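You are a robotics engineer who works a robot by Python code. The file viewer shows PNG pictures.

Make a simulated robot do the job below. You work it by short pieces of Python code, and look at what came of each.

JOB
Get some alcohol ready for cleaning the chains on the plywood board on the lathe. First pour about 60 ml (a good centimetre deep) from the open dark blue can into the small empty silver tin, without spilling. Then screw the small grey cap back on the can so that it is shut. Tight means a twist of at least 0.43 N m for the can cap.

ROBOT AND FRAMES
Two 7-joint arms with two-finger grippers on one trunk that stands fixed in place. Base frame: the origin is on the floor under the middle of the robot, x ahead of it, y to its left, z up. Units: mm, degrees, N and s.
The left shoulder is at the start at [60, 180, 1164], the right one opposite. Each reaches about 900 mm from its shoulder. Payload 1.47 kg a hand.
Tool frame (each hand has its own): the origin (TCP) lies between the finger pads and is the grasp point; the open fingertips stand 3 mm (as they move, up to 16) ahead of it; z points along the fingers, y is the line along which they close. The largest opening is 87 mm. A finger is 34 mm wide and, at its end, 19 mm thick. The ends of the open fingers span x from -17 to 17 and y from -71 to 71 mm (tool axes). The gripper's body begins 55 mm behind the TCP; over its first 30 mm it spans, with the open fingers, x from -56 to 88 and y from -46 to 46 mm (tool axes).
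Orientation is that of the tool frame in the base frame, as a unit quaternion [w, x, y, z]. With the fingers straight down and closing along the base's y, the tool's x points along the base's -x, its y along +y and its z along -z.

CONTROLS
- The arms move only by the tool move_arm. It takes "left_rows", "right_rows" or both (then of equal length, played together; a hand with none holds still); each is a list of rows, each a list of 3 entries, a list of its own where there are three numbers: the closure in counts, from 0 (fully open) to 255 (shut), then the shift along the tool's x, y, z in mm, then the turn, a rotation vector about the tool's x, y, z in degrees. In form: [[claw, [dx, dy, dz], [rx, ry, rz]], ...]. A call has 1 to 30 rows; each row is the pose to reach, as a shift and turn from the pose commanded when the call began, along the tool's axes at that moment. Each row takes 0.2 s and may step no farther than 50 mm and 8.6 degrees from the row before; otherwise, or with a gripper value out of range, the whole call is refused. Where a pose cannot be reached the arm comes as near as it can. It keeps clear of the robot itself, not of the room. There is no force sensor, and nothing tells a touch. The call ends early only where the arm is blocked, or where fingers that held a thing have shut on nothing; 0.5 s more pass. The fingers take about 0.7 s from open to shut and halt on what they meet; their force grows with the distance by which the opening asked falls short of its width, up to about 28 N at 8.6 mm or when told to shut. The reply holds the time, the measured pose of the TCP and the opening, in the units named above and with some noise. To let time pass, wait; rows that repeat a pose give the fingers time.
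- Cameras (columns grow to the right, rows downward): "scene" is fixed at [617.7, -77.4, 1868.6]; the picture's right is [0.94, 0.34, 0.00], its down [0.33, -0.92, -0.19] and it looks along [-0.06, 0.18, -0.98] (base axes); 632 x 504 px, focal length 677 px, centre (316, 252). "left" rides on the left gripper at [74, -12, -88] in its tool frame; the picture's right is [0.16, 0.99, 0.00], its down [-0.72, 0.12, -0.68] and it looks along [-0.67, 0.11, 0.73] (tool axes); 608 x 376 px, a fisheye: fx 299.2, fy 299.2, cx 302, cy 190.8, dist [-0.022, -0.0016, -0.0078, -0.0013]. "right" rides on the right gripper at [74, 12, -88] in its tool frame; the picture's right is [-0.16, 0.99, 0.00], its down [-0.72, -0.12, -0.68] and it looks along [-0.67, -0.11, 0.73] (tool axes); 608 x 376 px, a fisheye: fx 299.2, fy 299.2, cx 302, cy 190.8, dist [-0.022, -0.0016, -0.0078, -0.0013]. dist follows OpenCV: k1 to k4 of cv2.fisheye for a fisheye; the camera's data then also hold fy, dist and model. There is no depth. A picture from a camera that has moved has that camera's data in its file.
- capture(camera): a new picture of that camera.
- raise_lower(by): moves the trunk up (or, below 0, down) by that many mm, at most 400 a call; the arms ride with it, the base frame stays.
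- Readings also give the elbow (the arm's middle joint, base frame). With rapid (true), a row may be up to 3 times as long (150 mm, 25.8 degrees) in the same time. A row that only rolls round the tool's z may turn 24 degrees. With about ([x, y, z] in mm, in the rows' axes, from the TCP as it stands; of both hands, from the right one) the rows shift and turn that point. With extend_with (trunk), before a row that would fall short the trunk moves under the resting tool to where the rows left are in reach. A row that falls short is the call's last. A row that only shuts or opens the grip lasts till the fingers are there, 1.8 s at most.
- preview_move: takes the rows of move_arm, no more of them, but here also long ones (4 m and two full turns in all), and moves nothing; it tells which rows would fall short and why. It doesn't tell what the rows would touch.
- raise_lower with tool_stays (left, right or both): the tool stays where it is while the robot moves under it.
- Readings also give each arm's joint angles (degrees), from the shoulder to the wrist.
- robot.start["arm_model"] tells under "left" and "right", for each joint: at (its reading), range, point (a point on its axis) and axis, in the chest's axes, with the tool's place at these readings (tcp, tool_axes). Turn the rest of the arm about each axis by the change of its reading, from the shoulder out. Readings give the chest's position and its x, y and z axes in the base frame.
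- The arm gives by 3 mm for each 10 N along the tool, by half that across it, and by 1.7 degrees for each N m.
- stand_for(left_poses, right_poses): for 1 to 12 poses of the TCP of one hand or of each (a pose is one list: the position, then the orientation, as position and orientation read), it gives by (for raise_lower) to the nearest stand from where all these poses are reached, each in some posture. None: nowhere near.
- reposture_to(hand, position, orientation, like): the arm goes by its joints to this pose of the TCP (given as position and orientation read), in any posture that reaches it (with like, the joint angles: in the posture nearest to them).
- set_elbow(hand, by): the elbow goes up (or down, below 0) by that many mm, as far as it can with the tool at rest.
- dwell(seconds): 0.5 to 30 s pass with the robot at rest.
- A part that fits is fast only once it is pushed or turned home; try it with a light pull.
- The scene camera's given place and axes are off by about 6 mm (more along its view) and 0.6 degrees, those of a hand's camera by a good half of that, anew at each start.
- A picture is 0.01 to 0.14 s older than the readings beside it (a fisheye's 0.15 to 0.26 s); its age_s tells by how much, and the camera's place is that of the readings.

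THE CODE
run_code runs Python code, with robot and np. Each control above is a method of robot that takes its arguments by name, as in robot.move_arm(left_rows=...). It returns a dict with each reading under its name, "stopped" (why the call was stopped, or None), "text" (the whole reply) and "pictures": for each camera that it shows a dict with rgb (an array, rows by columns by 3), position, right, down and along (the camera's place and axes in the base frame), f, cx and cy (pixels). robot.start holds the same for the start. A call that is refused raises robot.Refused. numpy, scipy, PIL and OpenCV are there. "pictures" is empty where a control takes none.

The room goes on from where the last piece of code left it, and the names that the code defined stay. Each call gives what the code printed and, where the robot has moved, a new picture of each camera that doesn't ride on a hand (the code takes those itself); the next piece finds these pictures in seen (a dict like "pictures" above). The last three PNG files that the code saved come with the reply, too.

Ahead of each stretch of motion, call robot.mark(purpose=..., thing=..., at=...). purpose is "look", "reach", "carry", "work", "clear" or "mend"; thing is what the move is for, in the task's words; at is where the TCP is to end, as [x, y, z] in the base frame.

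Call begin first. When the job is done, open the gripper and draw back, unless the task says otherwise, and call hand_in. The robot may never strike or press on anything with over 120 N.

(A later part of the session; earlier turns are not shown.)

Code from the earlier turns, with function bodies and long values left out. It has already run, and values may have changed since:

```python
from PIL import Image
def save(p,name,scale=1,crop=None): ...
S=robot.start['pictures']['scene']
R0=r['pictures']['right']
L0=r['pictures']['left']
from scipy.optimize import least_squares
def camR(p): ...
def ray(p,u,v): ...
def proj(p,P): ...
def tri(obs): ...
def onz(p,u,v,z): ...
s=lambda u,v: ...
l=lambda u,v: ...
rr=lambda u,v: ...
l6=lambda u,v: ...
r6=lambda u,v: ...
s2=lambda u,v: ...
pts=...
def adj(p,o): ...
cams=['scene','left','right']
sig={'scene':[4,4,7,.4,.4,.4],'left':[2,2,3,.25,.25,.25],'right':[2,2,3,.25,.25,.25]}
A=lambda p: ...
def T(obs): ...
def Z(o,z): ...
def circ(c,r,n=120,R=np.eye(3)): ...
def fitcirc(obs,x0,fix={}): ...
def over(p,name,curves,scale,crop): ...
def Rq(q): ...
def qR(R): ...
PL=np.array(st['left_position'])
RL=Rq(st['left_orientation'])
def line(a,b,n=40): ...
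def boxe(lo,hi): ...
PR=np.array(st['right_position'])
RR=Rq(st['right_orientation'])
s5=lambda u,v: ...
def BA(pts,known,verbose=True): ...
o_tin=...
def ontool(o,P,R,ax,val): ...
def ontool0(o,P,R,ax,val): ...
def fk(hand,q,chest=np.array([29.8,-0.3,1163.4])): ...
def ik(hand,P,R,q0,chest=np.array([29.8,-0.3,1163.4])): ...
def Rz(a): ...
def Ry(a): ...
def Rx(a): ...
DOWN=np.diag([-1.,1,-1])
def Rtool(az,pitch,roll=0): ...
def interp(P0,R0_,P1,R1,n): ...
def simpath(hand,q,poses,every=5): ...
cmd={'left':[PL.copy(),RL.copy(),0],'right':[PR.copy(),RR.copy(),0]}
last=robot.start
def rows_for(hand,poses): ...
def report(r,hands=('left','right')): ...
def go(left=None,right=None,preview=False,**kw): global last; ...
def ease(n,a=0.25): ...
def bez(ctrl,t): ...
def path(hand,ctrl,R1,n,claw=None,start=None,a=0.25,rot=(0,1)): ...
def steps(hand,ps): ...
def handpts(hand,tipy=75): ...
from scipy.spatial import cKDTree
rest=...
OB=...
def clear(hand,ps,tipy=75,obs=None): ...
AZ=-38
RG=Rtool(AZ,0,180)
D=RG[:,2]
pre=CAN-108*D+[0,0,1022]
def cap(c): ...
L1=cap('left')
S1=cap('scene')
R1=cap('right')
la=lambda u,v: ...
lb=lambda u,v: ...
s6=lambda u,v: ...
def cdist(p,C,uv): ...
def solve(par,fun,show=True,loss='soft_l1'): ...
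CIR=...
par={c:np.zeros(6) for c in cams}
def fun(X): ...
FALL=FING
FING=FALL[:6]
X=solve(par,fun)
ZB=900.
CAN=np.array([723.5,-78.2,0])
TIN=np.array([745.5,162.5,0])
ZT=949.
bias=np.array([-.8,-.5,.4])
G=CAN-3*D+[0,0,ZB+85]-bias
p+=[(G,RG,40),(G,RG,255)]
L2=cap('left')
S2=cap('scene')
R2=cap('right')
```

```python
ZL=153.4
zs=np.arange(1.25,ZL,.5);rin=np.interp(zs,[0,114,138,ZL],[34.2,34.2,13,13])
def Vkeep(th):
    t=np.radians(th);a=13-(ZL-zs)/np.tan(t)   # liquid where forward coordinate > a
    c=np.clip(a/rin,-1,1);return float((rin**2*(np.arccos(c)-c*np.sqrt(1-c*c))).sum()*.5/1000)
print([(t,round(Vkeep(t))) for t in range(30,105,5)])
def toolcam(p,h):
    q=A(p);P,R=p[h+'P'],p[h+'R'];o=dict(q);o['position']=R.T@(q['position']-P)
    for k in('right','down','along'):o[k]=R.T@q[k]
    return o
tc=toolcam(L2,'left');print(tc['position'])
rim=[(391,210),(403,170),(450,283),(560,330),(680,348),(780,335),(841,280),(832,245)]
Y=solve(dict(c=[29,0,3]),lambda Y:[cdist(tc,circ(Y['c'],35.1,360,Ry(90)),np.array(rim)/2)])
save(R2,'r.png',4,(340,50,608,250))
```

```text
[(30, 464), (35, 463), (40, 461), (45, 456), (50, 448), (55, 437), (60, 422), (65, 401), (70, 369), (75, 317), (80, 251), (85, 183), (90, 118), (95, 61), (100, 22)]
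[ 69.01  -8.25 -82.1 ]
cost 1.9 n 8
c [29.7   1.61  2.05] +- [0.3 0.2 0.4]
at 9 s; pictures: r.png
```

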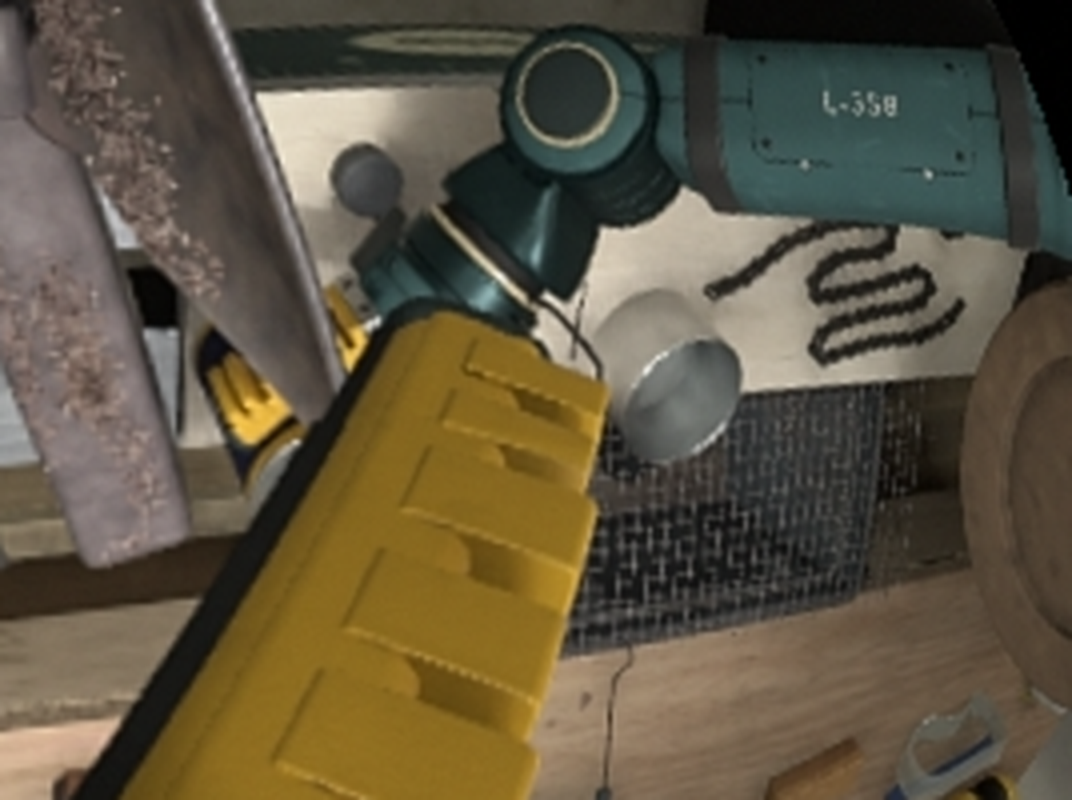

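```python
LIP=np.array([68.5,0.5,15.5])
canpts=np.vstack([circ([x,0.5,2],float(np.interp(x,[-85,29.5,53,68.5],[35.3,35.3,14,14])),72,Ry(90)) for x in np.r_[np.linspace(-85,29.5,40),np.linspace(31,68.5,12)]])
OB['tin']=np.vstack([circ([*TIN[:2],z],42.3,120) for z in np.linspace(900,ZT,12)])
OB['screwdriver']=np.vstack([circ(c,14,20,Rz(24)@Ry(90)) for c in line([712,48,914],[780,76,914],12)])
del OB['can'];OB['rest']=rest+[-2,3.5,-3]
tintree=cKDTree(OB['tin'])
def pourpose(th,back=8,h=None):
    R=Rtool(AZ,th,180)
    if h is None: h=hfun(th)
    return (TIN-back*D+[0,0,ZT+h]-R@LIP-bias,R,255)
hs={}
for th in range(45,101,5):
    for h in np.arange(15,120,.5):
        P,R,_=pourpose(th,h=h);W=P+bias+canpts@R.T
        ins=np.linalg.norm(W[:,:2]-TIN[:2],axis=1)<42
        if tintree.query(W)[0].min()>=10 and W[:,2].min()>ZB+20 and W[ins,2].min()>ZT: hs[th]=h;break
print(hs)
hfun=lambda th:float(np.interp(th,list(hs),list(hs.values())))
Pe,Re,_=pourpose(58)
n=26
ts=ease(n,.3)
sm=lambda x:(lambda t:t*t*(3-2*t))(np.clip(x,0,1))
pl=[(bez([G,G+[0,5,85],G+[-5,100,75],Pe+[-15,-50,35],Pe],t),Rtool(AZ,58*sm((t-.2)/.8),180),255) for t in ts]
print(Pe,steps('left',pl));clear('left',pl,62)
for ps in pl[::2]:
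    W=ps[0]+canpts@ps[1].T;print(ps[0].round(),{k:round(float(cKDTree(v).query(W)[0].min())) for k,v in OB.items()},W[:,2].min().round())
def Rdown(xaz): return Rz(xaz-180)@DOWN
CAP=np.array([629.7,-29.8,0])
H=CAP+[0,0,1095]
pr=[tuple(cmd['right'])]*6+path('right',[[600,-80,1270],H],Rdown(260),n-6,a=.3)
print(steps('right',pr));clear('right',pr)
print([round(cKDTree(a[0]+handpts('left')@a[1].T).query(b[0]+handpts('right')@b[1].T)[0].min()) for a,b in zip(pl,pr)])
q=simpath('left',last['left_joint angles'],[p[:2] for p in pl]+[pourpose(t)[:2] for t in range(60,100,4)])
simpath('right',last['right_joint angles'],[p[:2] for p in pr],13)
go(left=pl+[pourpose(t) for t in (70,80,90,97)],right=pr+[pr[-1]]*4,preview=True);
```

```text
{45: np.float64(95.0), 50: np.float64(86.5), 55: np.float64(77.0), 60: np.float64(67.0), 65: np.float64(56.0), 70: np.float64(46.5), 75: np.float64(42.5), 80: np.float64(38.5), 85: np.float64(35.0), 90: np.float64(31.0), 95: np.float64(26.0), 100: np.float64(21.5)}
[688.05 209.14 996.45] [22.  6.]
{'rest': 16, 'tin': 47, 'disc': 42, 'screwdriver': 63} lowest 930.0
[722. -76. 986.] {'rest': 49, 'tin': 163, 'disc': 420, 'screwdriver': 78} 901.0
[722. -75. 995.] {'rest': 46, 'tin': 162, 'disc': 419, 'screwdriver': 76} 910.0
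[ 722.  -70. 1010.] {'rest': 36, 'tin': 158, 'disc': 414, 'screwdriver': 72} 925.0
[ 720.  -57. 1028.] {'rest': 33, 'tin': 145, 'disc': 402, 'screwdriver': 64} 943.0
[ 717.  -33. 1041.] {'rest': 45, 'tin': 120, 'disc': 376, 'screwdriver': 49} 955.0
[ 712.    1. 1047.] {'rest': 68, 'tin': 85, 'disc': 337, 'screwdriver': 37} 958.0
[ 706.   39. 1046.] {'rest': 99, 'tin': 49, 'disc': 289, 'screwdriver': 27} 954.0
[ 698.   81. 1041.] {'rest': 135, 'tin': 23, 'disc': 238, 'screwdriver': 42} 948.0
[ 691.  124. 1031.] {'rest': 173, 'tin': 21, 'disc': 189, 'screwdriver': 82} 943.0
[ 686.  162. 1019.] {'rest': 212, 'tin': 25, 'disc': 147, 'screwdriver': 104} 937.0
[ 685.  188. 1008.] {'rest': 239, 'tin': 25, 'disc': 119, 'screwdriver': 111} 930.0
[ 686.  202. 1001.] {'rest': 254, 'tin': 22, 'disc': 106, 'screwdriver': 116} 924.0
[688. 208. 997.] {'rest': 261, 'tin': 20, 'disc': 101, 'screwdriver': 119} 920.0
[26.9  5.7]
{'rest': 34, 'tin': 209, 'disc': 350, 'screwdriver': 180} lowest 1092.0
[303, 301, 298, 295, 291, 289, 286, 282, 276, 267, 256, 244, 232, 218, 207, 198, 193, 191, 192, 191, 185, 181, 178, 177, 177, 177]
4 [  9.  71.  24.  90. 141.  48. -22.] 0.0 elbow [ 412.  250. 1231.] wrist [ 570.   48. 1010.]
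9 [ 13.  61.  24.  97. 140.  42. -18.] 0.0 elbow [ 389.  289. 1280.] wrist [ 564.  101. 1060.]
14 [ 20.  48.  25. 100. 134.  11.  -8.] 0.0 elbow [ 341.  333. 1339.] wrist [ 567.  184. 1137.]
19 [ 31.  49.  37.  92. 132. -24. -13.] 0.0 elbow [ 324.  377. 1321.] wrist [ 596.  246. 1169.]
24 [ 33.  51.  37.  88. 132. -30. -17.] 0.0 elbow [ 325.  386. 1307.] wrist [ 607.  271. 1160.]
29 [ 26.  53.  32.  81. 132. -45. -15.] 0.0 elbow [ 348.  355. 1306.] wrist [ 638.  248. 1170.]
34 [ 15.  59.  27.  64. 132. -70. -16.] 0.0 elbow [ 383.  298. 1289.] wrist [ 692.  206. 1188.]
35 [ 13.  61.  26.  60. 132. -75. -17.] 0.0 elbow [ 390.  284. 1280.] wrist [ 704.  197. 1188.]
12 [-12.  19.   3.  87. -21.  80.  -4.] 0.0 elbow [ 211. -262. 1486.] wrist [ 534. -163. 1460.]
25 [-11.  49.  13.  75. -31.  68. -46.] 0.0 elbow [ 351. -194. 1385.] wrist [ 630.  -30. 1287.]
every row is in reach
at 9 s; pictures: scene
```

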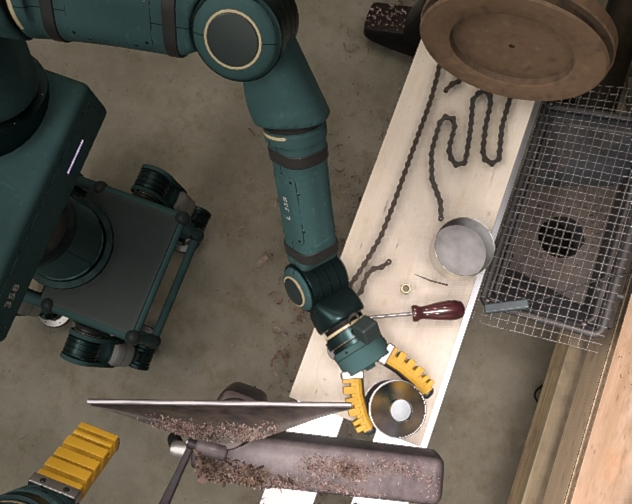

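```python
dsc=[s2(840,48),s2(1222,105),s2(1080,200),s2(920,160),s2(865,110),s2(1180,175)];dl=[l(793,460),l(805,385),l(835,335)]
Y=solve(dict(c=[700,380,1100],r=110),lambda Y:[cdist(A(S),circ(Y['c'],Y['r'],360,Rx(90)),[o[1:] for o in dsc]),cdist(A(L0),circ(Y['c'],Y['r'],360,Rx(90)),[o[1:] for o in dl]),proj(A(S),Y['c'])[0]-[511.5,46]])
OB['disc']=np.vstack([circ(Y['c'],r_,60,Rx(90)) for r_ in np.linspace(10,Y['r']+3,10)])
AZ0=-38;D0=RG[:,2].copy()
AZ=-50;D=Rtool(AZ,0,180)[:,2]
Pe,Re,_=pourpose(62)
n=28;ts=ease(n,.3)
pl=[(bez([G,G+[8,10,70],G+[15,110,95],Pe+[-35,-15,60],Pe],t),Rtool(AZ0+(AZ-AZ0)*sm(t/.45),62*sm((t-.25)/.75),180),255) for t in ts]
print(Pe,steps('left',pl));clear('left',pl,62)
for ps in pl[1::2]:
    W=ps[0]+canpts@ps[1].T;print(ps[0].round(),{k:round(float(cKDTree(v).query(W)[0].min())) for k,v in OB.items()},W[:,2].min().round())
pr=[tuple(cmd['right'])]*8+path('right',[[620,-40,1270],H],Rdown(260),n-8,a=.3)
print(steps('right',pr));clear('right',pr)
print(min(round(cKDTree(a[0]+handpts('left')@a[1].T).query(b[0]+handpts('right')@b[1].T)[0].min()) for a,b in zip(pl,pr)))
q=simpath('left',last['left_joint angles'],[p[:2] for p in pl]+[pourpose(t)[:2] for t in range(64,100,4)],3)
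go(left=pl+[pourpose(t) for t in (80,95)],right=pr+[pr[-1]]*2,preview=True);
```

```text
cost 12.8 n 11
c [ 701.89  371.07 1110.73] +- [1.1 4.7 7.4]
r 115.9 +- 1.3
[697.99 221.36 992.73] [22.4  6.3]
{'rest': 23, 'tin': 46, 'disc': 15, 'screwdriver': 62} lowest 929.0
[722. -75. 988.] {'rest': 49, 'tin': 163, 'disc': 413, 'screwdriver': 77} 903.0
[723. -73. 998.] {'rest': 45, 'tin': 160, 'disc': 410, 'screwdriver': 75} 913.0
[ 725.  -65. 1012.] {'rest': 39, 'tin': 153, 'disc': 403, 'screwdriver': 68} 927.0
[ 726.  -49. 1029.] {'rest': 42, 'tin': 136, 'disc': 386, 'screwdriver': 57} 944.0
[ 725.  -20. 1043.] {'rest': 59, 'tin': 108, 'disc': 357, 'screwdriver': 43} 958.0
[ 720.   16. 1052.] {'rest': 84, 'tin': 70, 'disc': 316, 'screwdriver': 41} 964.0
[ 713.   57. 1055.] {'rest': 116, 'tin': 35, 'disc': 264, 'screwdriver': 36} 963.0
[ 705.  101. 1053.] {'rest': 153, 'tin': 17, 'disc': 209, 'screwdriver': 59} 960.0
[ 696.  143. 1045.] {'rest': 191, 'tin': 18, 'disc': 157, 'screwdriver': 104} 956.0
[ 690.  181. 1031.] {'rest': 225, 'tin': 35, 'disc': 113, 'screwdriver': 123} 949.0
[ 690.  205. 1016.] {'rest': 247, 'tin': 35, 'disc': 86, 'screwdriver': 125} 940.0
[ 693.  216. 1004.] {'rest': 259, 'tin': 27, 'disc': 75, 'screwdriver': 125} 930.0
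[696. 220. 996.] {'rest': 265, 'tin': 20, 'disc': 73, 'screwdriver': 123} 923.0
[698. 221. 993.] {'rest': 267, 'tin': 17, 'disc': 73, 'screwdriver': 122} 920.0
[29.9  5.7]
{'rest': 38, 'tin': 209, 'disc': 343, 'screwdriver': 180} lowest 1092.0
180
2 [  9.  73.  24.  88. 140.  48. -21.] 0.0001 elbow [ 416.  244. 1216.] wrist [571.  44. 992.]
5 [ 10.  71.  24.  89. 137.  46. -18.] 0.0 elbow [ 411.  256. 1230.] wrist [ 577.   58. 1012.]
8 [ 15.  66.  26.  90. 124.  42.  -8.] 0.0 elbow [ 400.  286. 1247.] wrist [ 589.  100. 1037.]
11 [ 19.  59.  25.  91. 107.  35.   9.] 0.0001 elbow [ 378.  318. 1278.] wrist [ 596.  161. 1073.]
14 [18. 50. 19. 93. 86. 26. 35.] 0.0 elbow [ 350.  327. 1331.] wrist [ 594.  215. 1127.]
17 [ 4. 44. -5. 90. 59. 30. 70.] 0.0 elbow [ 338.  281. 1379.] wrist [ 602.  255. 1170.]
20 [ -5.  46. -21.  85.  43.  38.  87.] 0.0 elbow [ 347.  247. 1380.] wrist [ 619.  278. 1183.]
23 [ -6.  50. -26.  80.  39.  41.  91.] 0.0 elbow [ 360.  238. 1365.] wrist [ 633.  287. 1173.]
26 [ -5.  52. -26.  78.  39.  41.  91.] 0.0 elbow [ 366.  237. 1355.] wrist [ 639.  290. 1163.]
29 [ -9.  54. -31.  76.  34.  44.  97.] 0.0 elbow [ 373.  217. 1349.] wrist [ 651.  278. 1166.]
32 [-15.  59. -39.  69.  27.  53. 108.] 0.0 elbow [ 383.  178. 1335.] wrist [ 675.  249. 1180.]
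35 [-18.  65. -45.  60.  21.  64. 116.] 0.0 elbow [ 394.  150. 1310.] wrist [ 702.  216. 1188.]
36 [-18.  68. -46.  56.  19.  68. 118.] 0.0 elbow [ 398.  143. 1298.] wrist [ 712.  205. 1188.]
every row is in reach
at 9 s; pictures: scene
```

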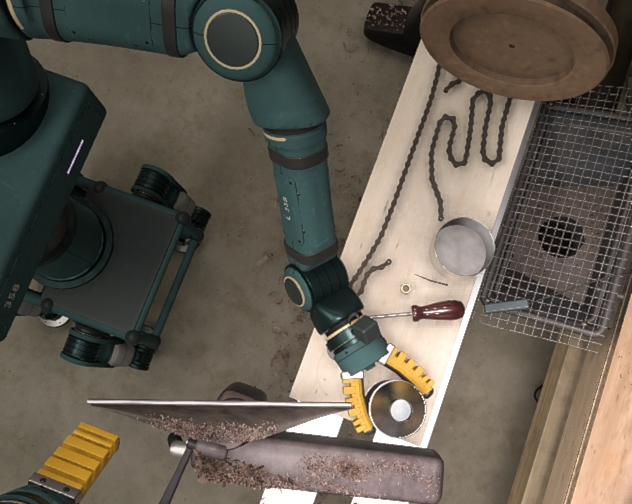

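```python
AZ=-47;D=Rtool(AZ,0,180)[:,2]
Pe,Re,_=pourpose(58)
pl=[(bez([G,G+[8,10,70],G+[12,110,95],Pe+[-35,-15,60],Pe],t),Rtool(AZ0+(AZ-AZ0)*sm(t/.45),58*sm((t-.25)/.75),180),255) for t in ts]
clear('left',pl,62)
robot.mark(purpose='carry',thing='dark blue can',at=[float(v) for v in Pe])
r=go(left=pl,right=pr)
L3=cap('left');S3=cap('scene');R3=cap('right');save(L3,'l.png',2);save(R3,'r.png',2);save(S3,'s.png',6,(370,140,550,320))
```

```text
{'rest': 23, 'tin': 50, 'disc': 13, 'screwdriver': 63} lowest 929.0
t 14.9 stopped None chest [30.0, -0.3, 1163.4]
left [696.5 215.9 996.1] dP [ 0.51 -1.78 -0.35] dR [-0.   -0.32 -0.08] w 65.3 q [-2.3, 48.9, -20.6, 82.4, 41.2, 36.1, 89.3] elb [359.1, 254.3, 1362.7]
right [ 628.9  -28.7 1093.8] dP [-0.8  1.1 -1.2] dR [-0.16  0.01 -0.23] w 86.8 q [-10.6, 48.6, 12.7, 75.1, -31.0, 67.6, -45.5] elb [350.4, -194.9, 1383.6]
at 15 s; pictures: scene, l.png, r.png, s.png
```

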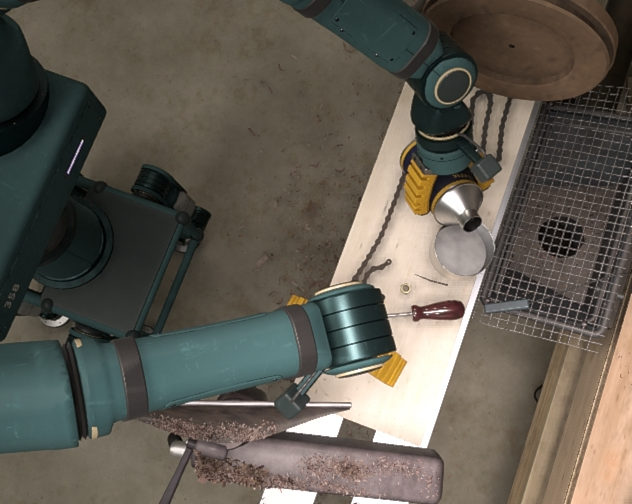

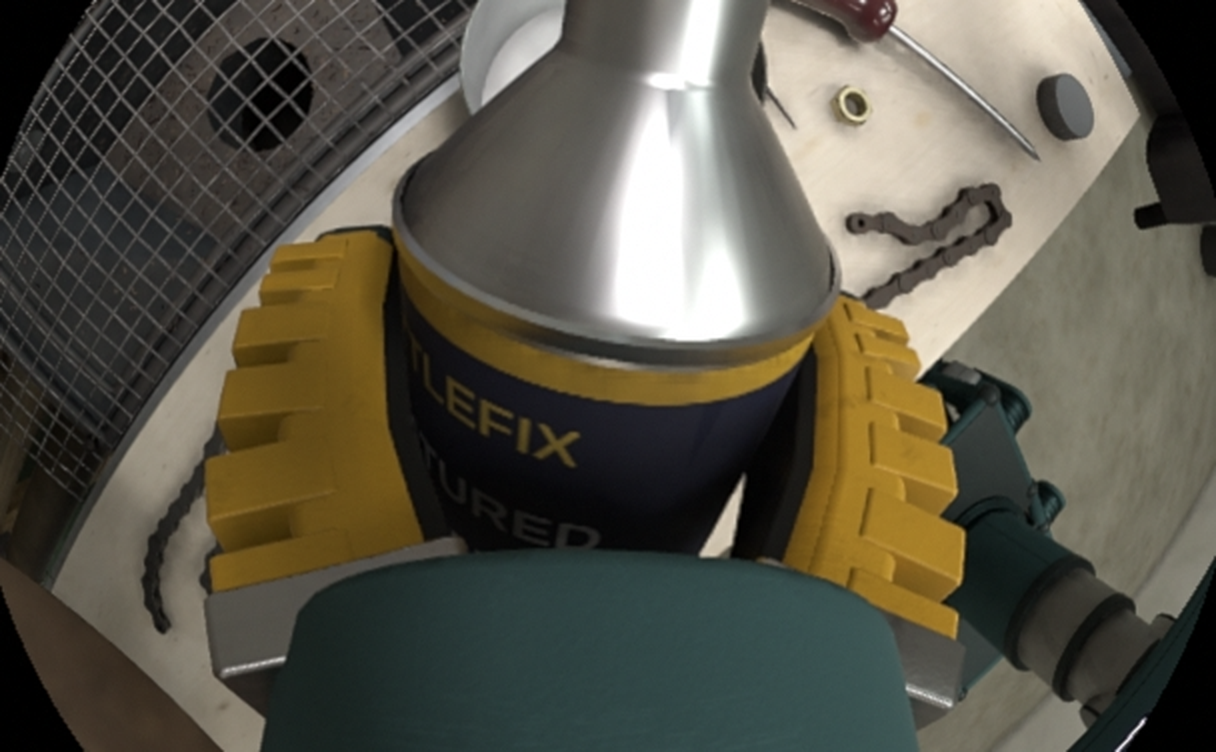

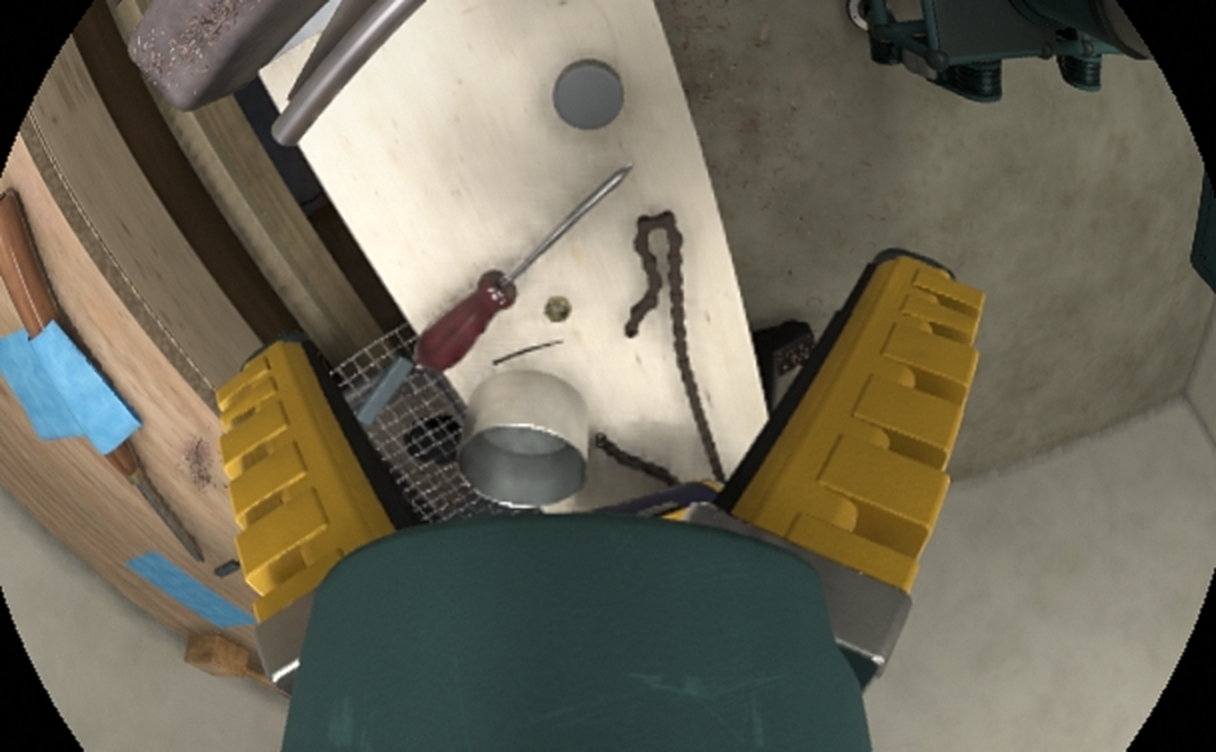

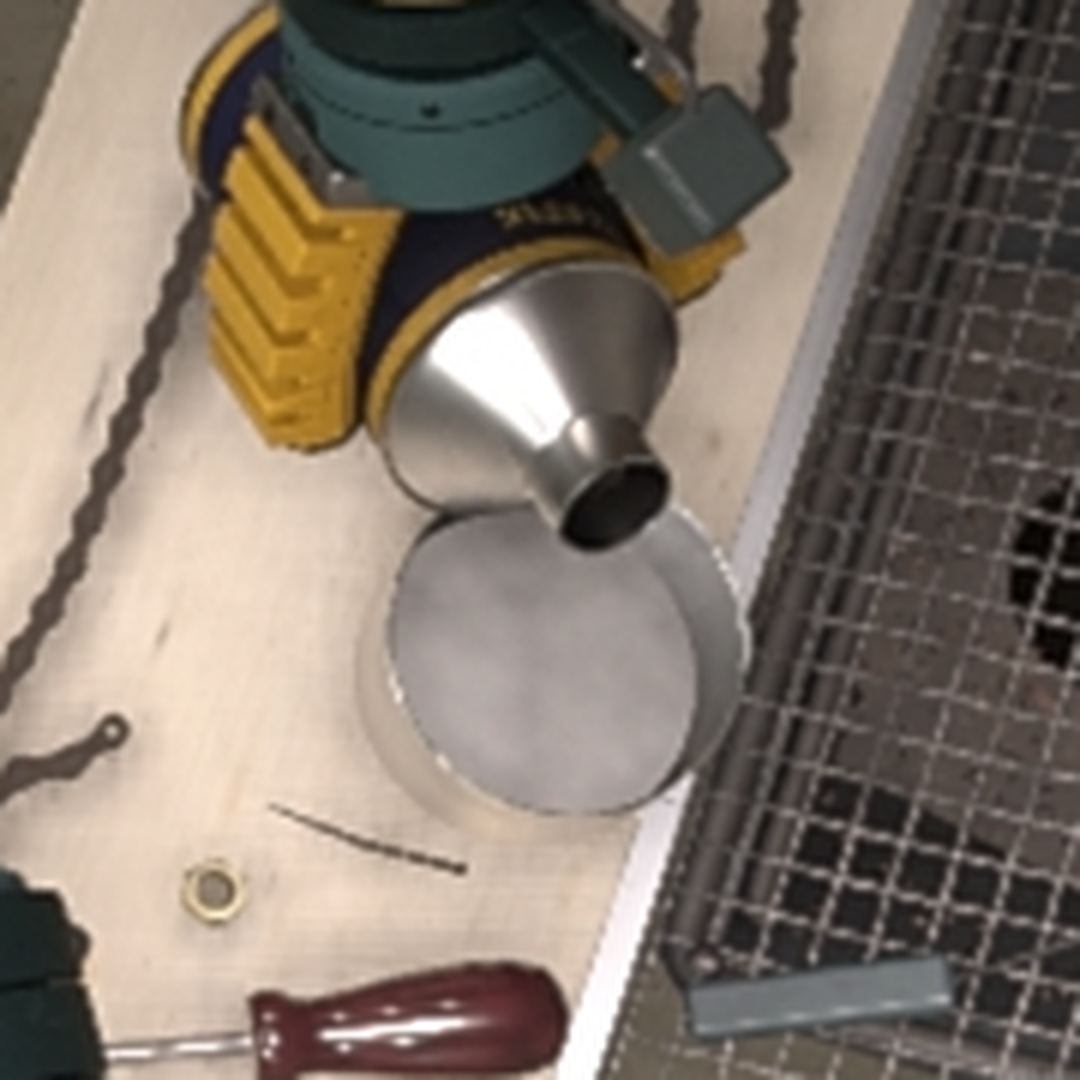

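```python
save(R3,'r.png',6,(210,20,370,265));save(L3,'l.png',5,(220,0,580,130))
```

```text
at 15 s; pictures: r.png, l.png
```

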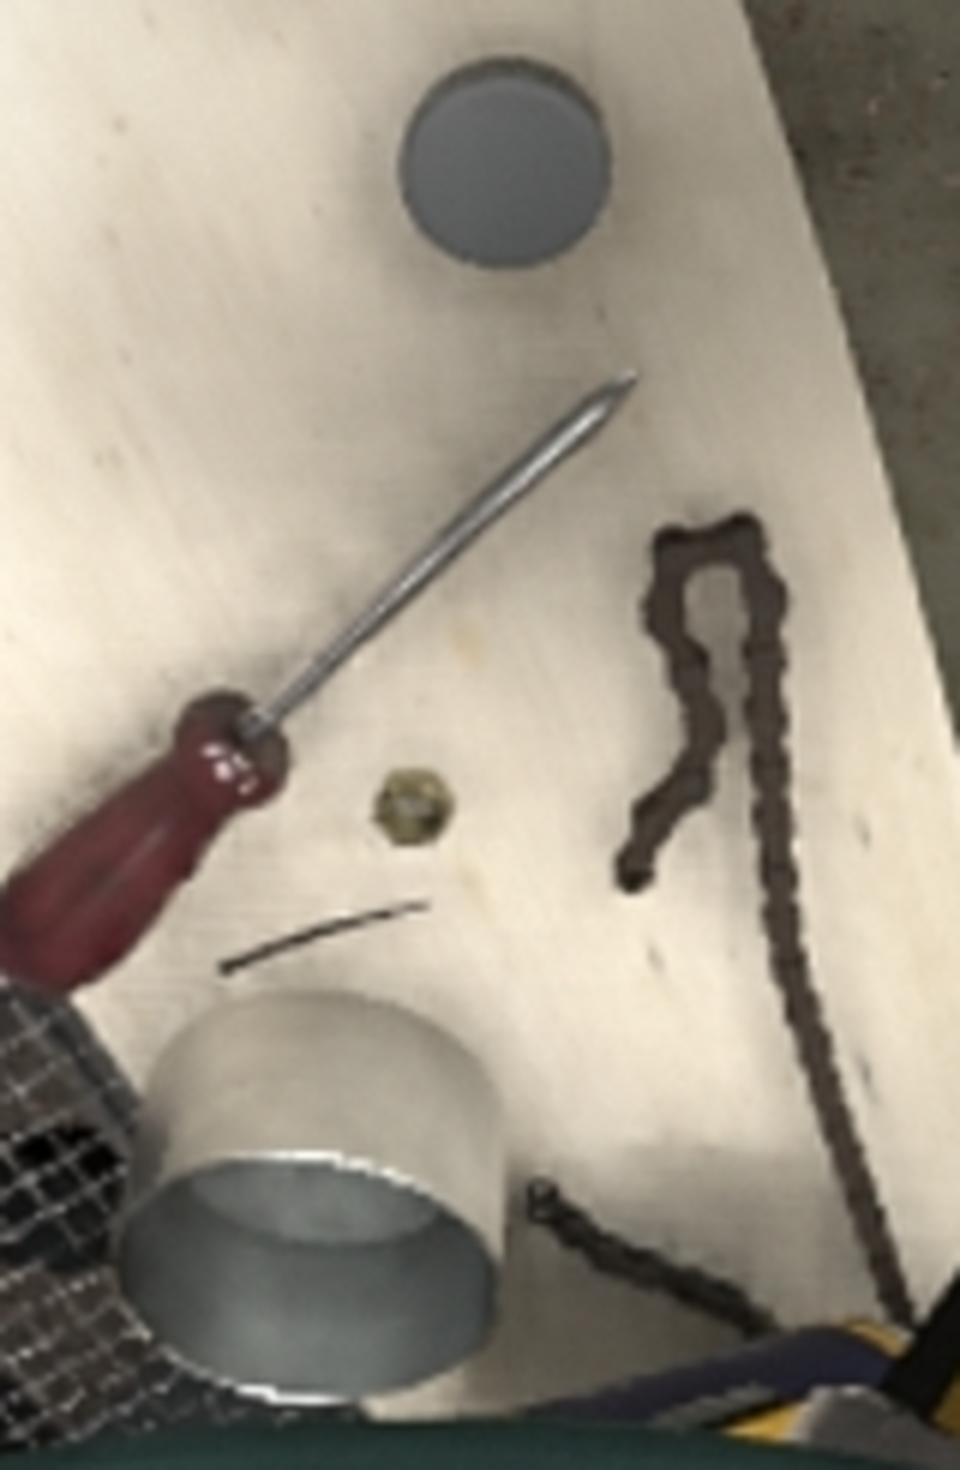

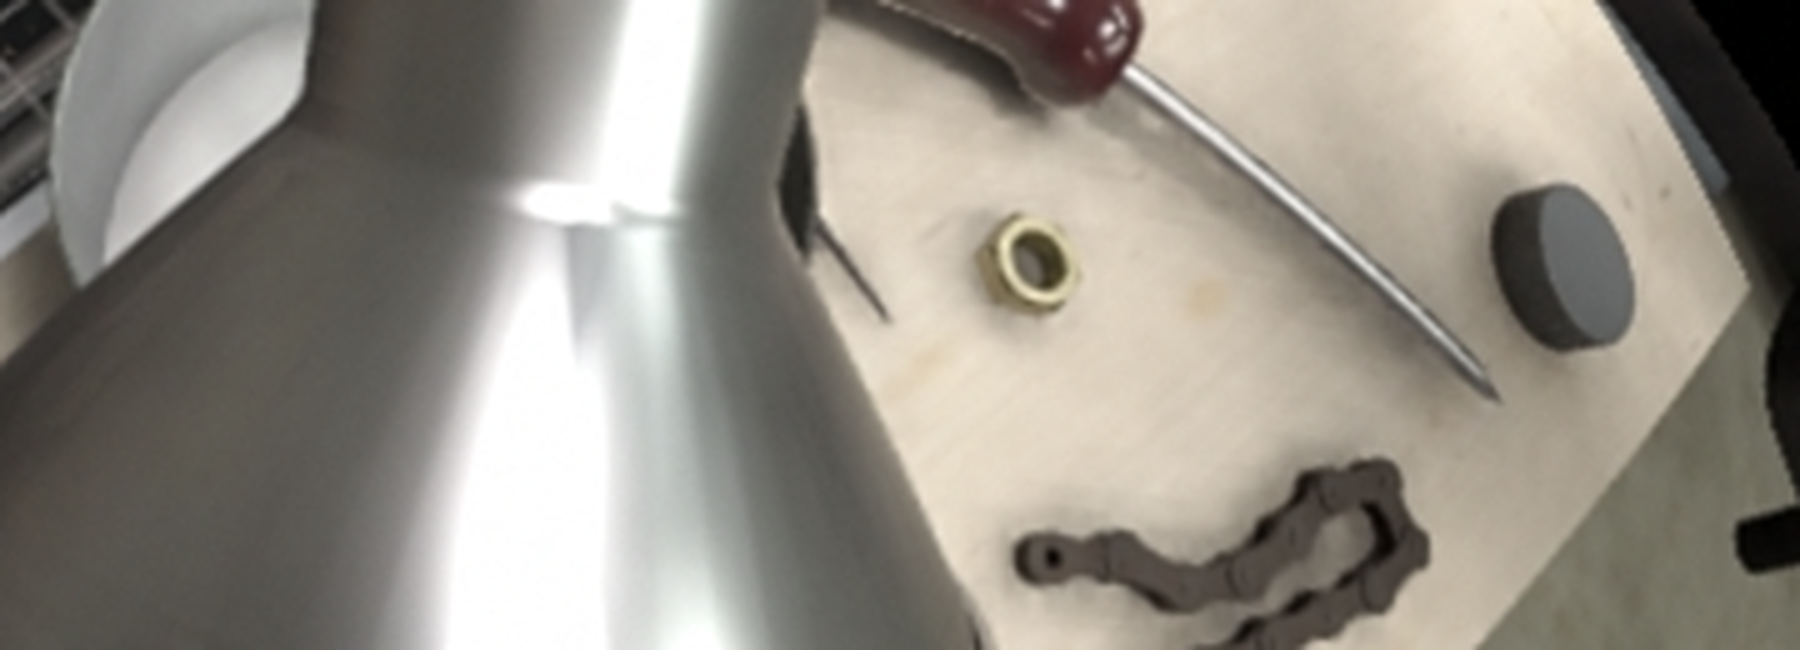

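```python
rc=lambda u,v:(R3,210+u/6,20+v/6)
lc=lambda u,v:(L3,220+u/5,v/5)
pts['sdtip'][0].extend([rc(637,373),lc(1501,403)])
pts['nut']=(pts['nut'][0]+[rc(413,806),lc(1029,263)],4)
pts['ch1']=([s6(711,371),lb(572,1207),lc(1052,557),rc(631,876)],None)
pts['ch2']=([s6(1024,110),rc(540,1208),r6(1069,439)],None)
pts['w1'][0].extend([rc(429,905),lc(889,322)]);pts['w2'][0].append(rc(226,968))
pts['corner'][0].append(lc(1750,287));pts['corner2'][0].append((R3,258/2,72/2))
pts['stain']=([s6(683,614),rc(467,642),lc(1208,298)],0)
CIR['cap'][1].extend([rc(505,269),rc(401,172),rc(610,172),rc(505,78),rc(435,243),rc(578,243),lc(1635,285),lc(1541,235),lc(1605,208),lc(1565,315),lc(1600,345)])
CIR['capb']=(lambda X:(np.r_[X['cap'][:2],X['zb']],X['rcap']),[rc(505,56),rc(445,78),lc(1491,245),lc(1510,310),lc(1505,200)])
CIR['tinrim'][1].extend([rc(115,1255),rc(500,1290),rc(290,1155),rc(400,1172),rc(300,1398),rc(170,1352),lc(50,160),lc(75,275),lc(68,85),lc(817,190)])
CIR['tinbot'][1].extend([rc(330,988),rc(220,1015),rc(440,1020)])
CIR['tinfl'][1].extend([rc(320,1246),rc(230,1222),rc(410,1232),lc(105,240),lc(140,135),lc(220,55),lc(300,25)])
HP=[L0,R0,L1,L3,R3]
par={k:v for k,v in X.items()};par['_stain']=tri(pts['stain'][0])[0]
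for i in range(len(HP)): par['_o%d'%i]=np.zeros(6)
def fun(X):
    res=[X[c]/sig[c] for c in cams]+[X['_o%d'%i]/[1,1,1,.15,.15,.15] for i in range(len(HP))];cache={id(p):adj(p,X[p['cam']]+X['_o%d'%i]) for i,p in enumerate(HP)}
    def a(p):
        if id(p) not in cache: cache[id(p)]=adj(p,X[p['cam']])
        return cache[id(p)]
    for n,(obs,h) in pts.items():
        P=X['cap'] if n=='cap' else X['_'+n]
        for p,u,v in obs: res.append((proj(a(p),P)[0]-[u,v])/(1.5 if n.startswith('loop') else .6))
        if h is not None: res.append((P[2]-X['zb']-h)/1.)
    for n,(g,obs) in CIR.items():
        c,r_=g(X);C=circ(c,r_,180)
        for p in {id(o[0]):o[0] for o in obs}.values():
            res.append(cdist(a(p),C,[o[1:] for o in obs if o[0] is p])/.5)
    for (p,u,v),P,R,sg in FING: res.append((proj(a(p),P+R@(X['fing']*np.r_[sg,1]))[0]-[u,v])/1.5)
    res.append((X['fing'][0]-17)/1)
    return res
X=solve(par,fun);off={c:X[c] for c in cams}
for i in range(len(HP)):print(X['_o%d'%i])
for p in (L1,L2,L3,R1,R3):
    h=p['cam'];print(h,p[h+'R'].T@(p['position']-p[h+'P']),p[h+'R'].T@p['along']*100)
```

```text
cost 60.5 n 277
scene [ 2.89 -1.94 -7.21 -0.38 -0.53 -0.4 ] +- [2.3 2.  2.6 0.2 0.2 0.2]
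left [ 1.41 -0.51  7.37 -0.19  0.16  0.42] +- [1.1 1.1 1.4 0.2 0.1 0.2]
right [ 2.73  1.94 -3.66 -0.24  0.22  0.28] +- [1.6 1.6 1.6 0.2 0.2 0.2]
zb 900.38 +- 1.7
can [723.14 -77.82] +- [1.1 0.8]
zrim 1014.28 +- 1.5
rrim 35.14 +- 0.3
zlip 1053.07 +- 1.5
rlip 13.89 +- 0.4
zneck 1037.67 +- 1.5
zlab 1005.06 +- 1.5
rcan 35.29 +- 0.5
tin [744.51 162.48] +- [1.2 0.9]
ztin 950.1 +- 1.6
rtin 41.57 +- 0.2
rtinb 41.31 +- 0.5
zfl 902.92 +- 1.9
rfl 41.62 +- 0.4
cap [628.91 -29.87 914.72] +- [1.  0.8 1.7]
rcap 16.08 +- 0.2
fing [ 16.51  74.75 -15.68] +- [0.6 0.8 1.6]
[ 0.27  0.   -0.24  0.04  0.09 -0.08]
[ 0.81  0.25  0.22 -0.11  0.11 -0.03]
[-0.1   0.11 -0.01 -0.1  -0.01  0.5 ]
[ 0.16 -0.24  0.76 -0.01 -0.02 -0.03]
[-0.21  0.16 -0.57  0.03 -0.03  0.12]
left [ 73.85 -10.95 -87.81] [-67.21  10.47  73.3 ]
left [ 73.31 -10.31 -87.84] [-67.2   10.57  73.3 ]
left [ 74.48 -11.25 -91.18] [-67.2   10.74  73.27]
right [ 77.4   13.13 -86.23] [-67.05 -10.54  73.44]
right [ 74.78  14.88 -87.69] [-67.26 -10.77  73.22]
at 15 s; pictures: none, as the robot has not moved
```

```python
TIN=np.array([744.8,162.5,0]);ZT=950.
th_now=58.
def tilt(to,n,hold=0,a=.3):
    global th_now
    ps=[pourpose(th_now+(to-th_now)*t) for t in ease(n,a)];ps+=[ps[-1]]*hold
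    robot.mark(purpose='work',thing='dark blue can',at=[float(v) for v in ps[-1][0]])
    r=go(left=ps);th_now=to
    print('tilt read',np.degrees(np.arccos(Rq(r['left_orientation'])[2,0])).round(2))
hist=[]
def look():
    Lx,Sx,Rx_=cap('left'),cap('scene'),cap('right');hist.append((th_now,Lx,Sx,Rx_))
    im=Image.new('RGB',(1600,1040))
    im.paste(Image.fromarray(Sx['rgb']).crop((410,185,510,285)).resize((800,800),Image.LANCZOS).crop((0,140,800,780)),(0,0))
    im.paste(Image.fromarray(Rx_['rgb']).crop((215,180,315,260)).resize((800,640),Image.LANCZOS),(800,0))
    im.paste(Image.fromarray(Lx['rgb']).crop((120,0,520,100)).resize((1600,400),Image.LANCZOS),(0,640))
    im.save('look.png')
tilt(70,8);look()
```

```text
t 16.7 stopped None chest [30.0, -0.4, 1163.4]
left [692.3 219.3 988.6] dP [-0.69 -0.85  1.36] dR [ 0.17 -0.07 -0.27] w 65.3 q [-10.5, 53.8, -31.4, 77.2, 32.2, 42.9, 102.2] elb [371.2, 210.8, 1352.8]
tilt read 70.08
at 17 s; pictures: scene, look.png
```

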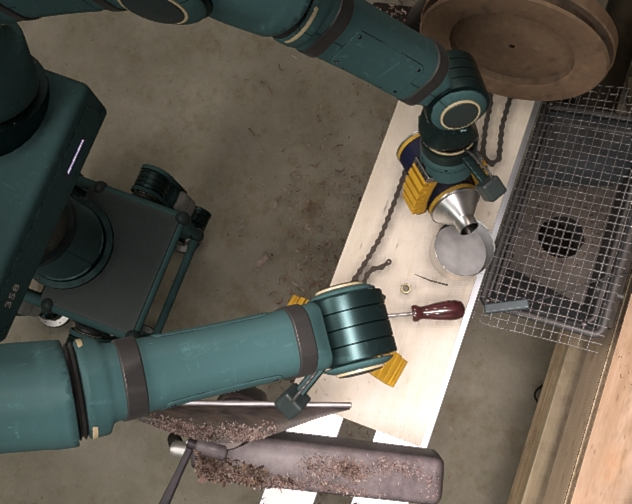

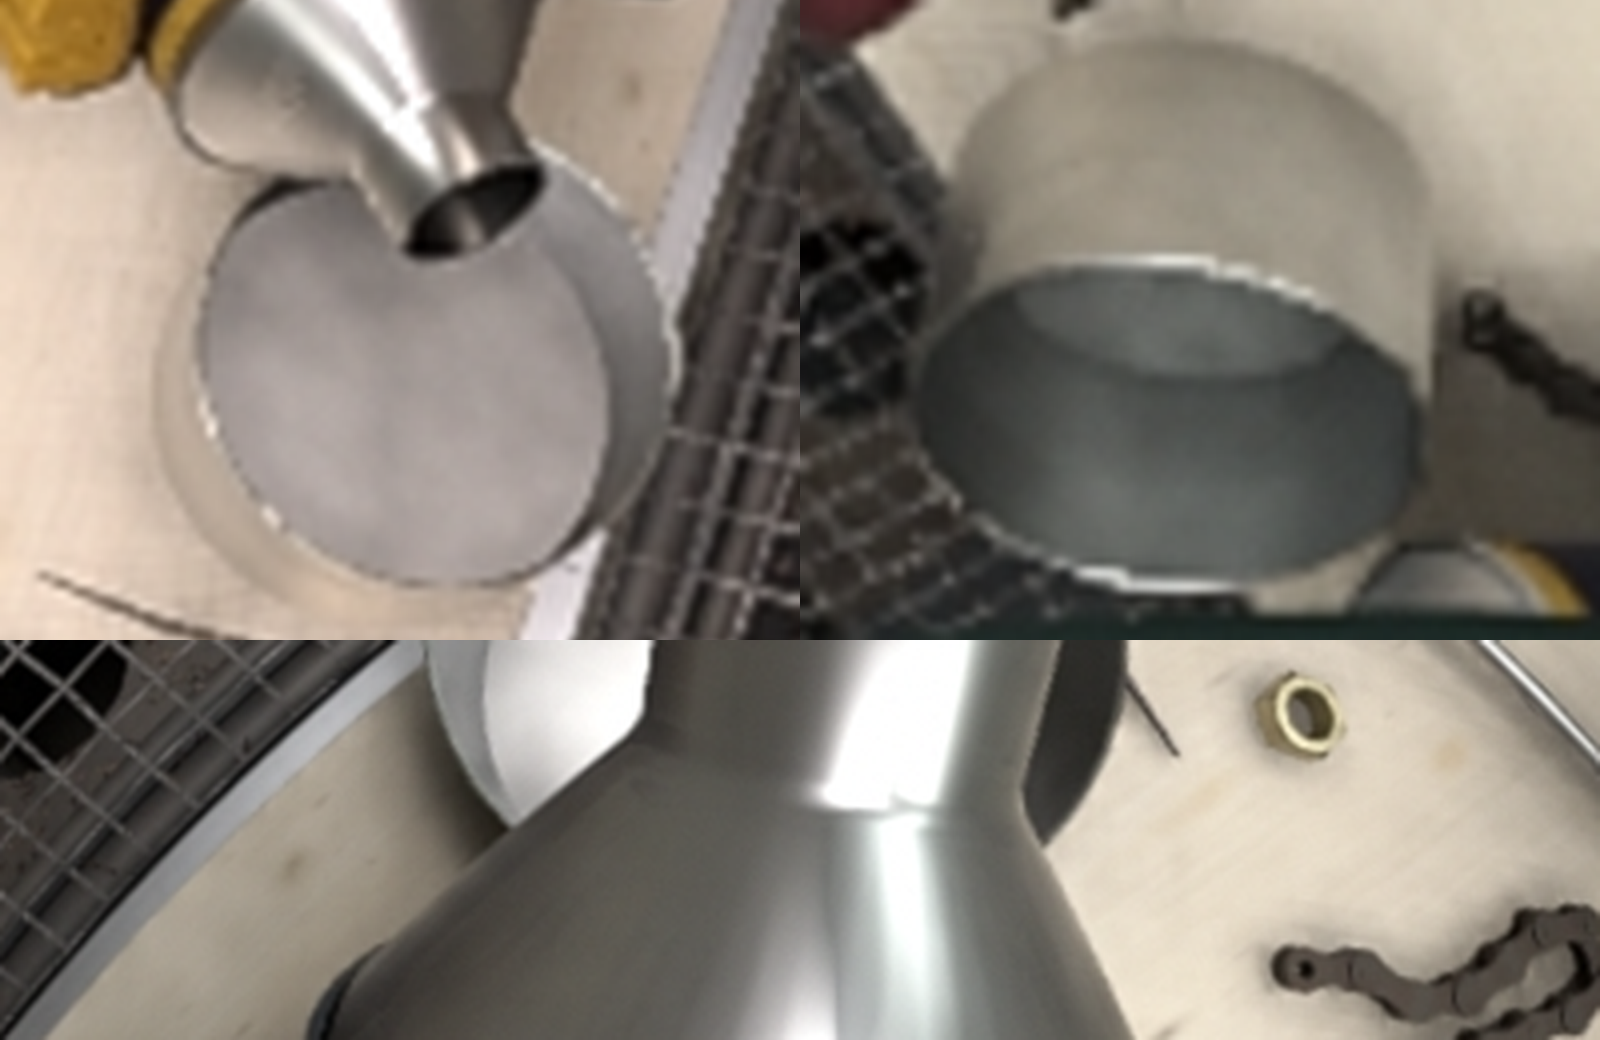

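```python
tilt(74,5);look()
```

```text
t 17.8 stopped None chest [30.0, -0.3, 1163.3]
left [692.4 218.2 988.3] dP [-0.29 -2.27 -0.62] dR [ 0.01 -0.2  -0.26] w 65.3 q [-12.6, 55.4, -34.3, 75.2, 29.7, 45.8, 105.9] elb [374.6, 198.1, 1350.0]
tilt read 73.88
at 18 s; pictures: scene, look.png
```

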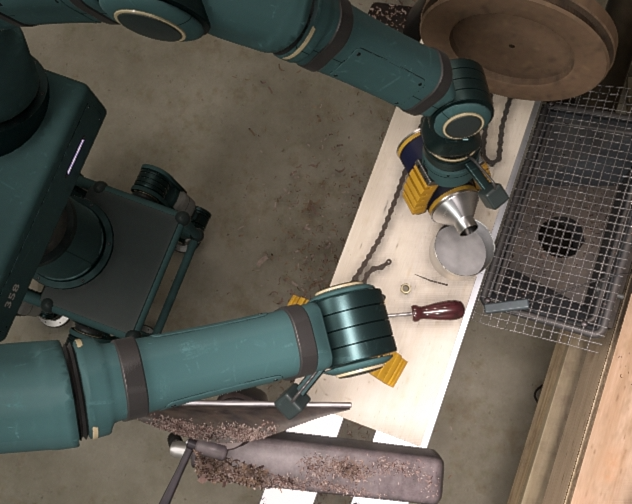

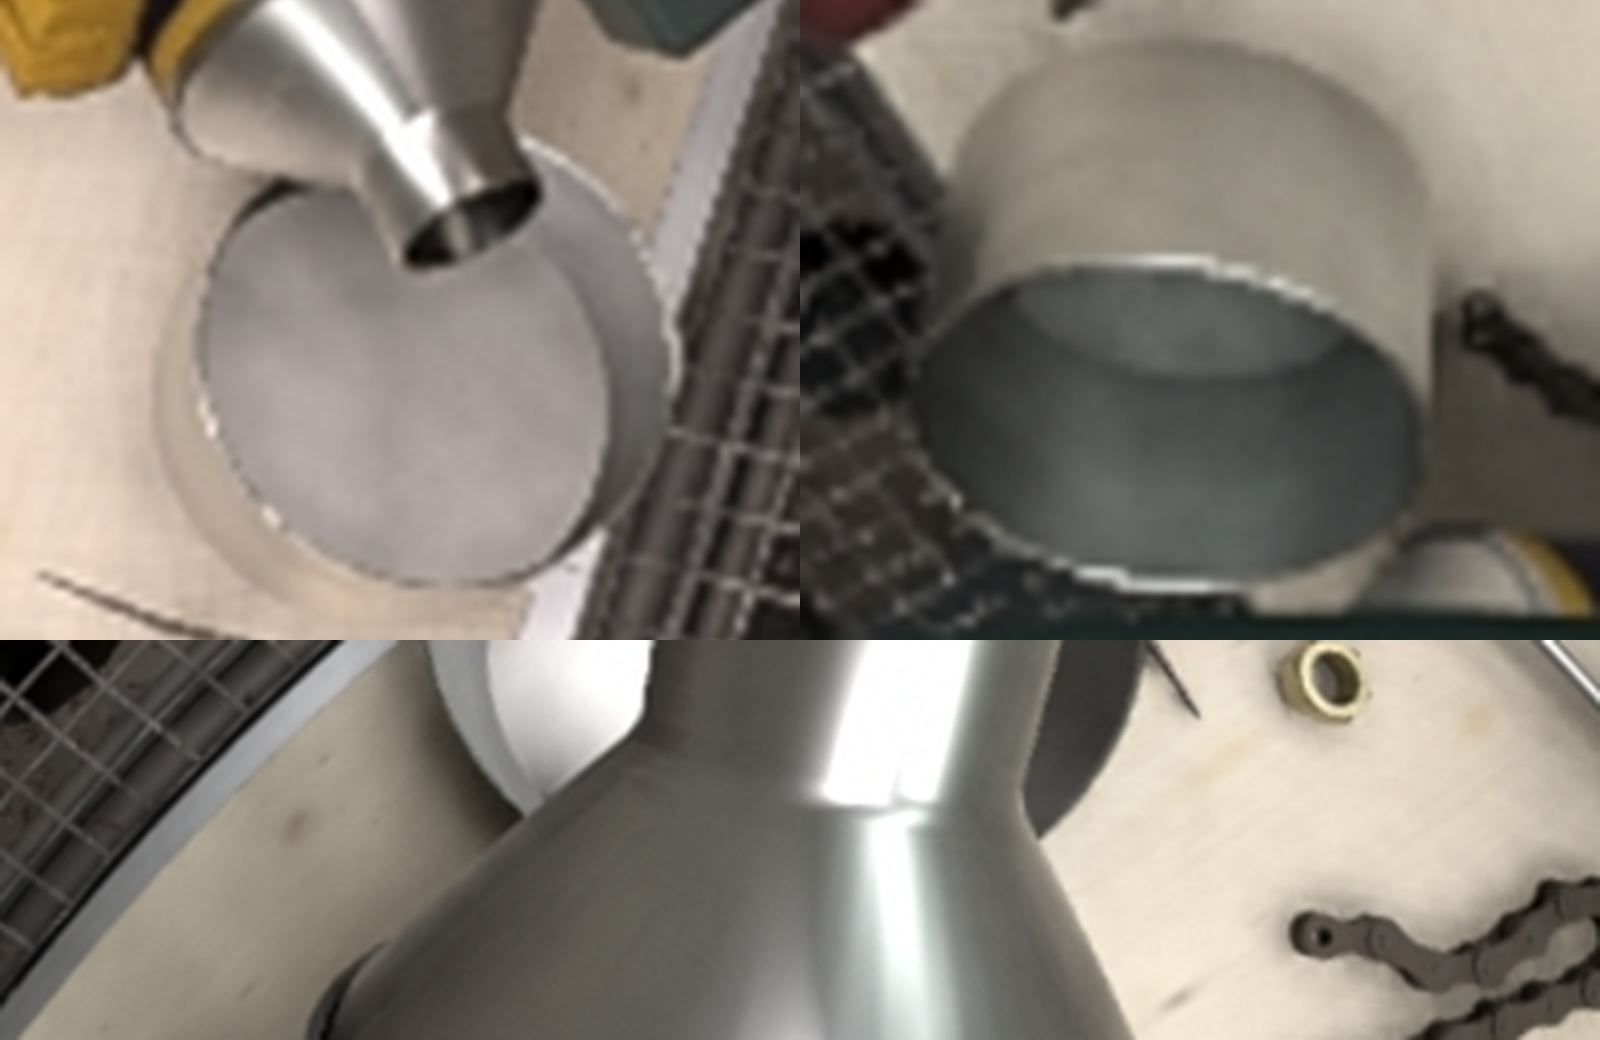

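```python
tilt(77.5,5);look()
```

```text
t 19.8 stopped None chest [29.8, -0.4, 1163.4]
left [692.2 220.2 990. ] dP [-0.41 -0.36 -0.41] dR [ 0.3  -0.02 -0.02] w 65.3 q [-14.5, 57.0, -37.0, 73.0, 27.3, 48.8, 109.3] elb [376.9, 184.5, 1346.3]
tilt read 77.7
at 20 s; pictures: scene, look.png
```

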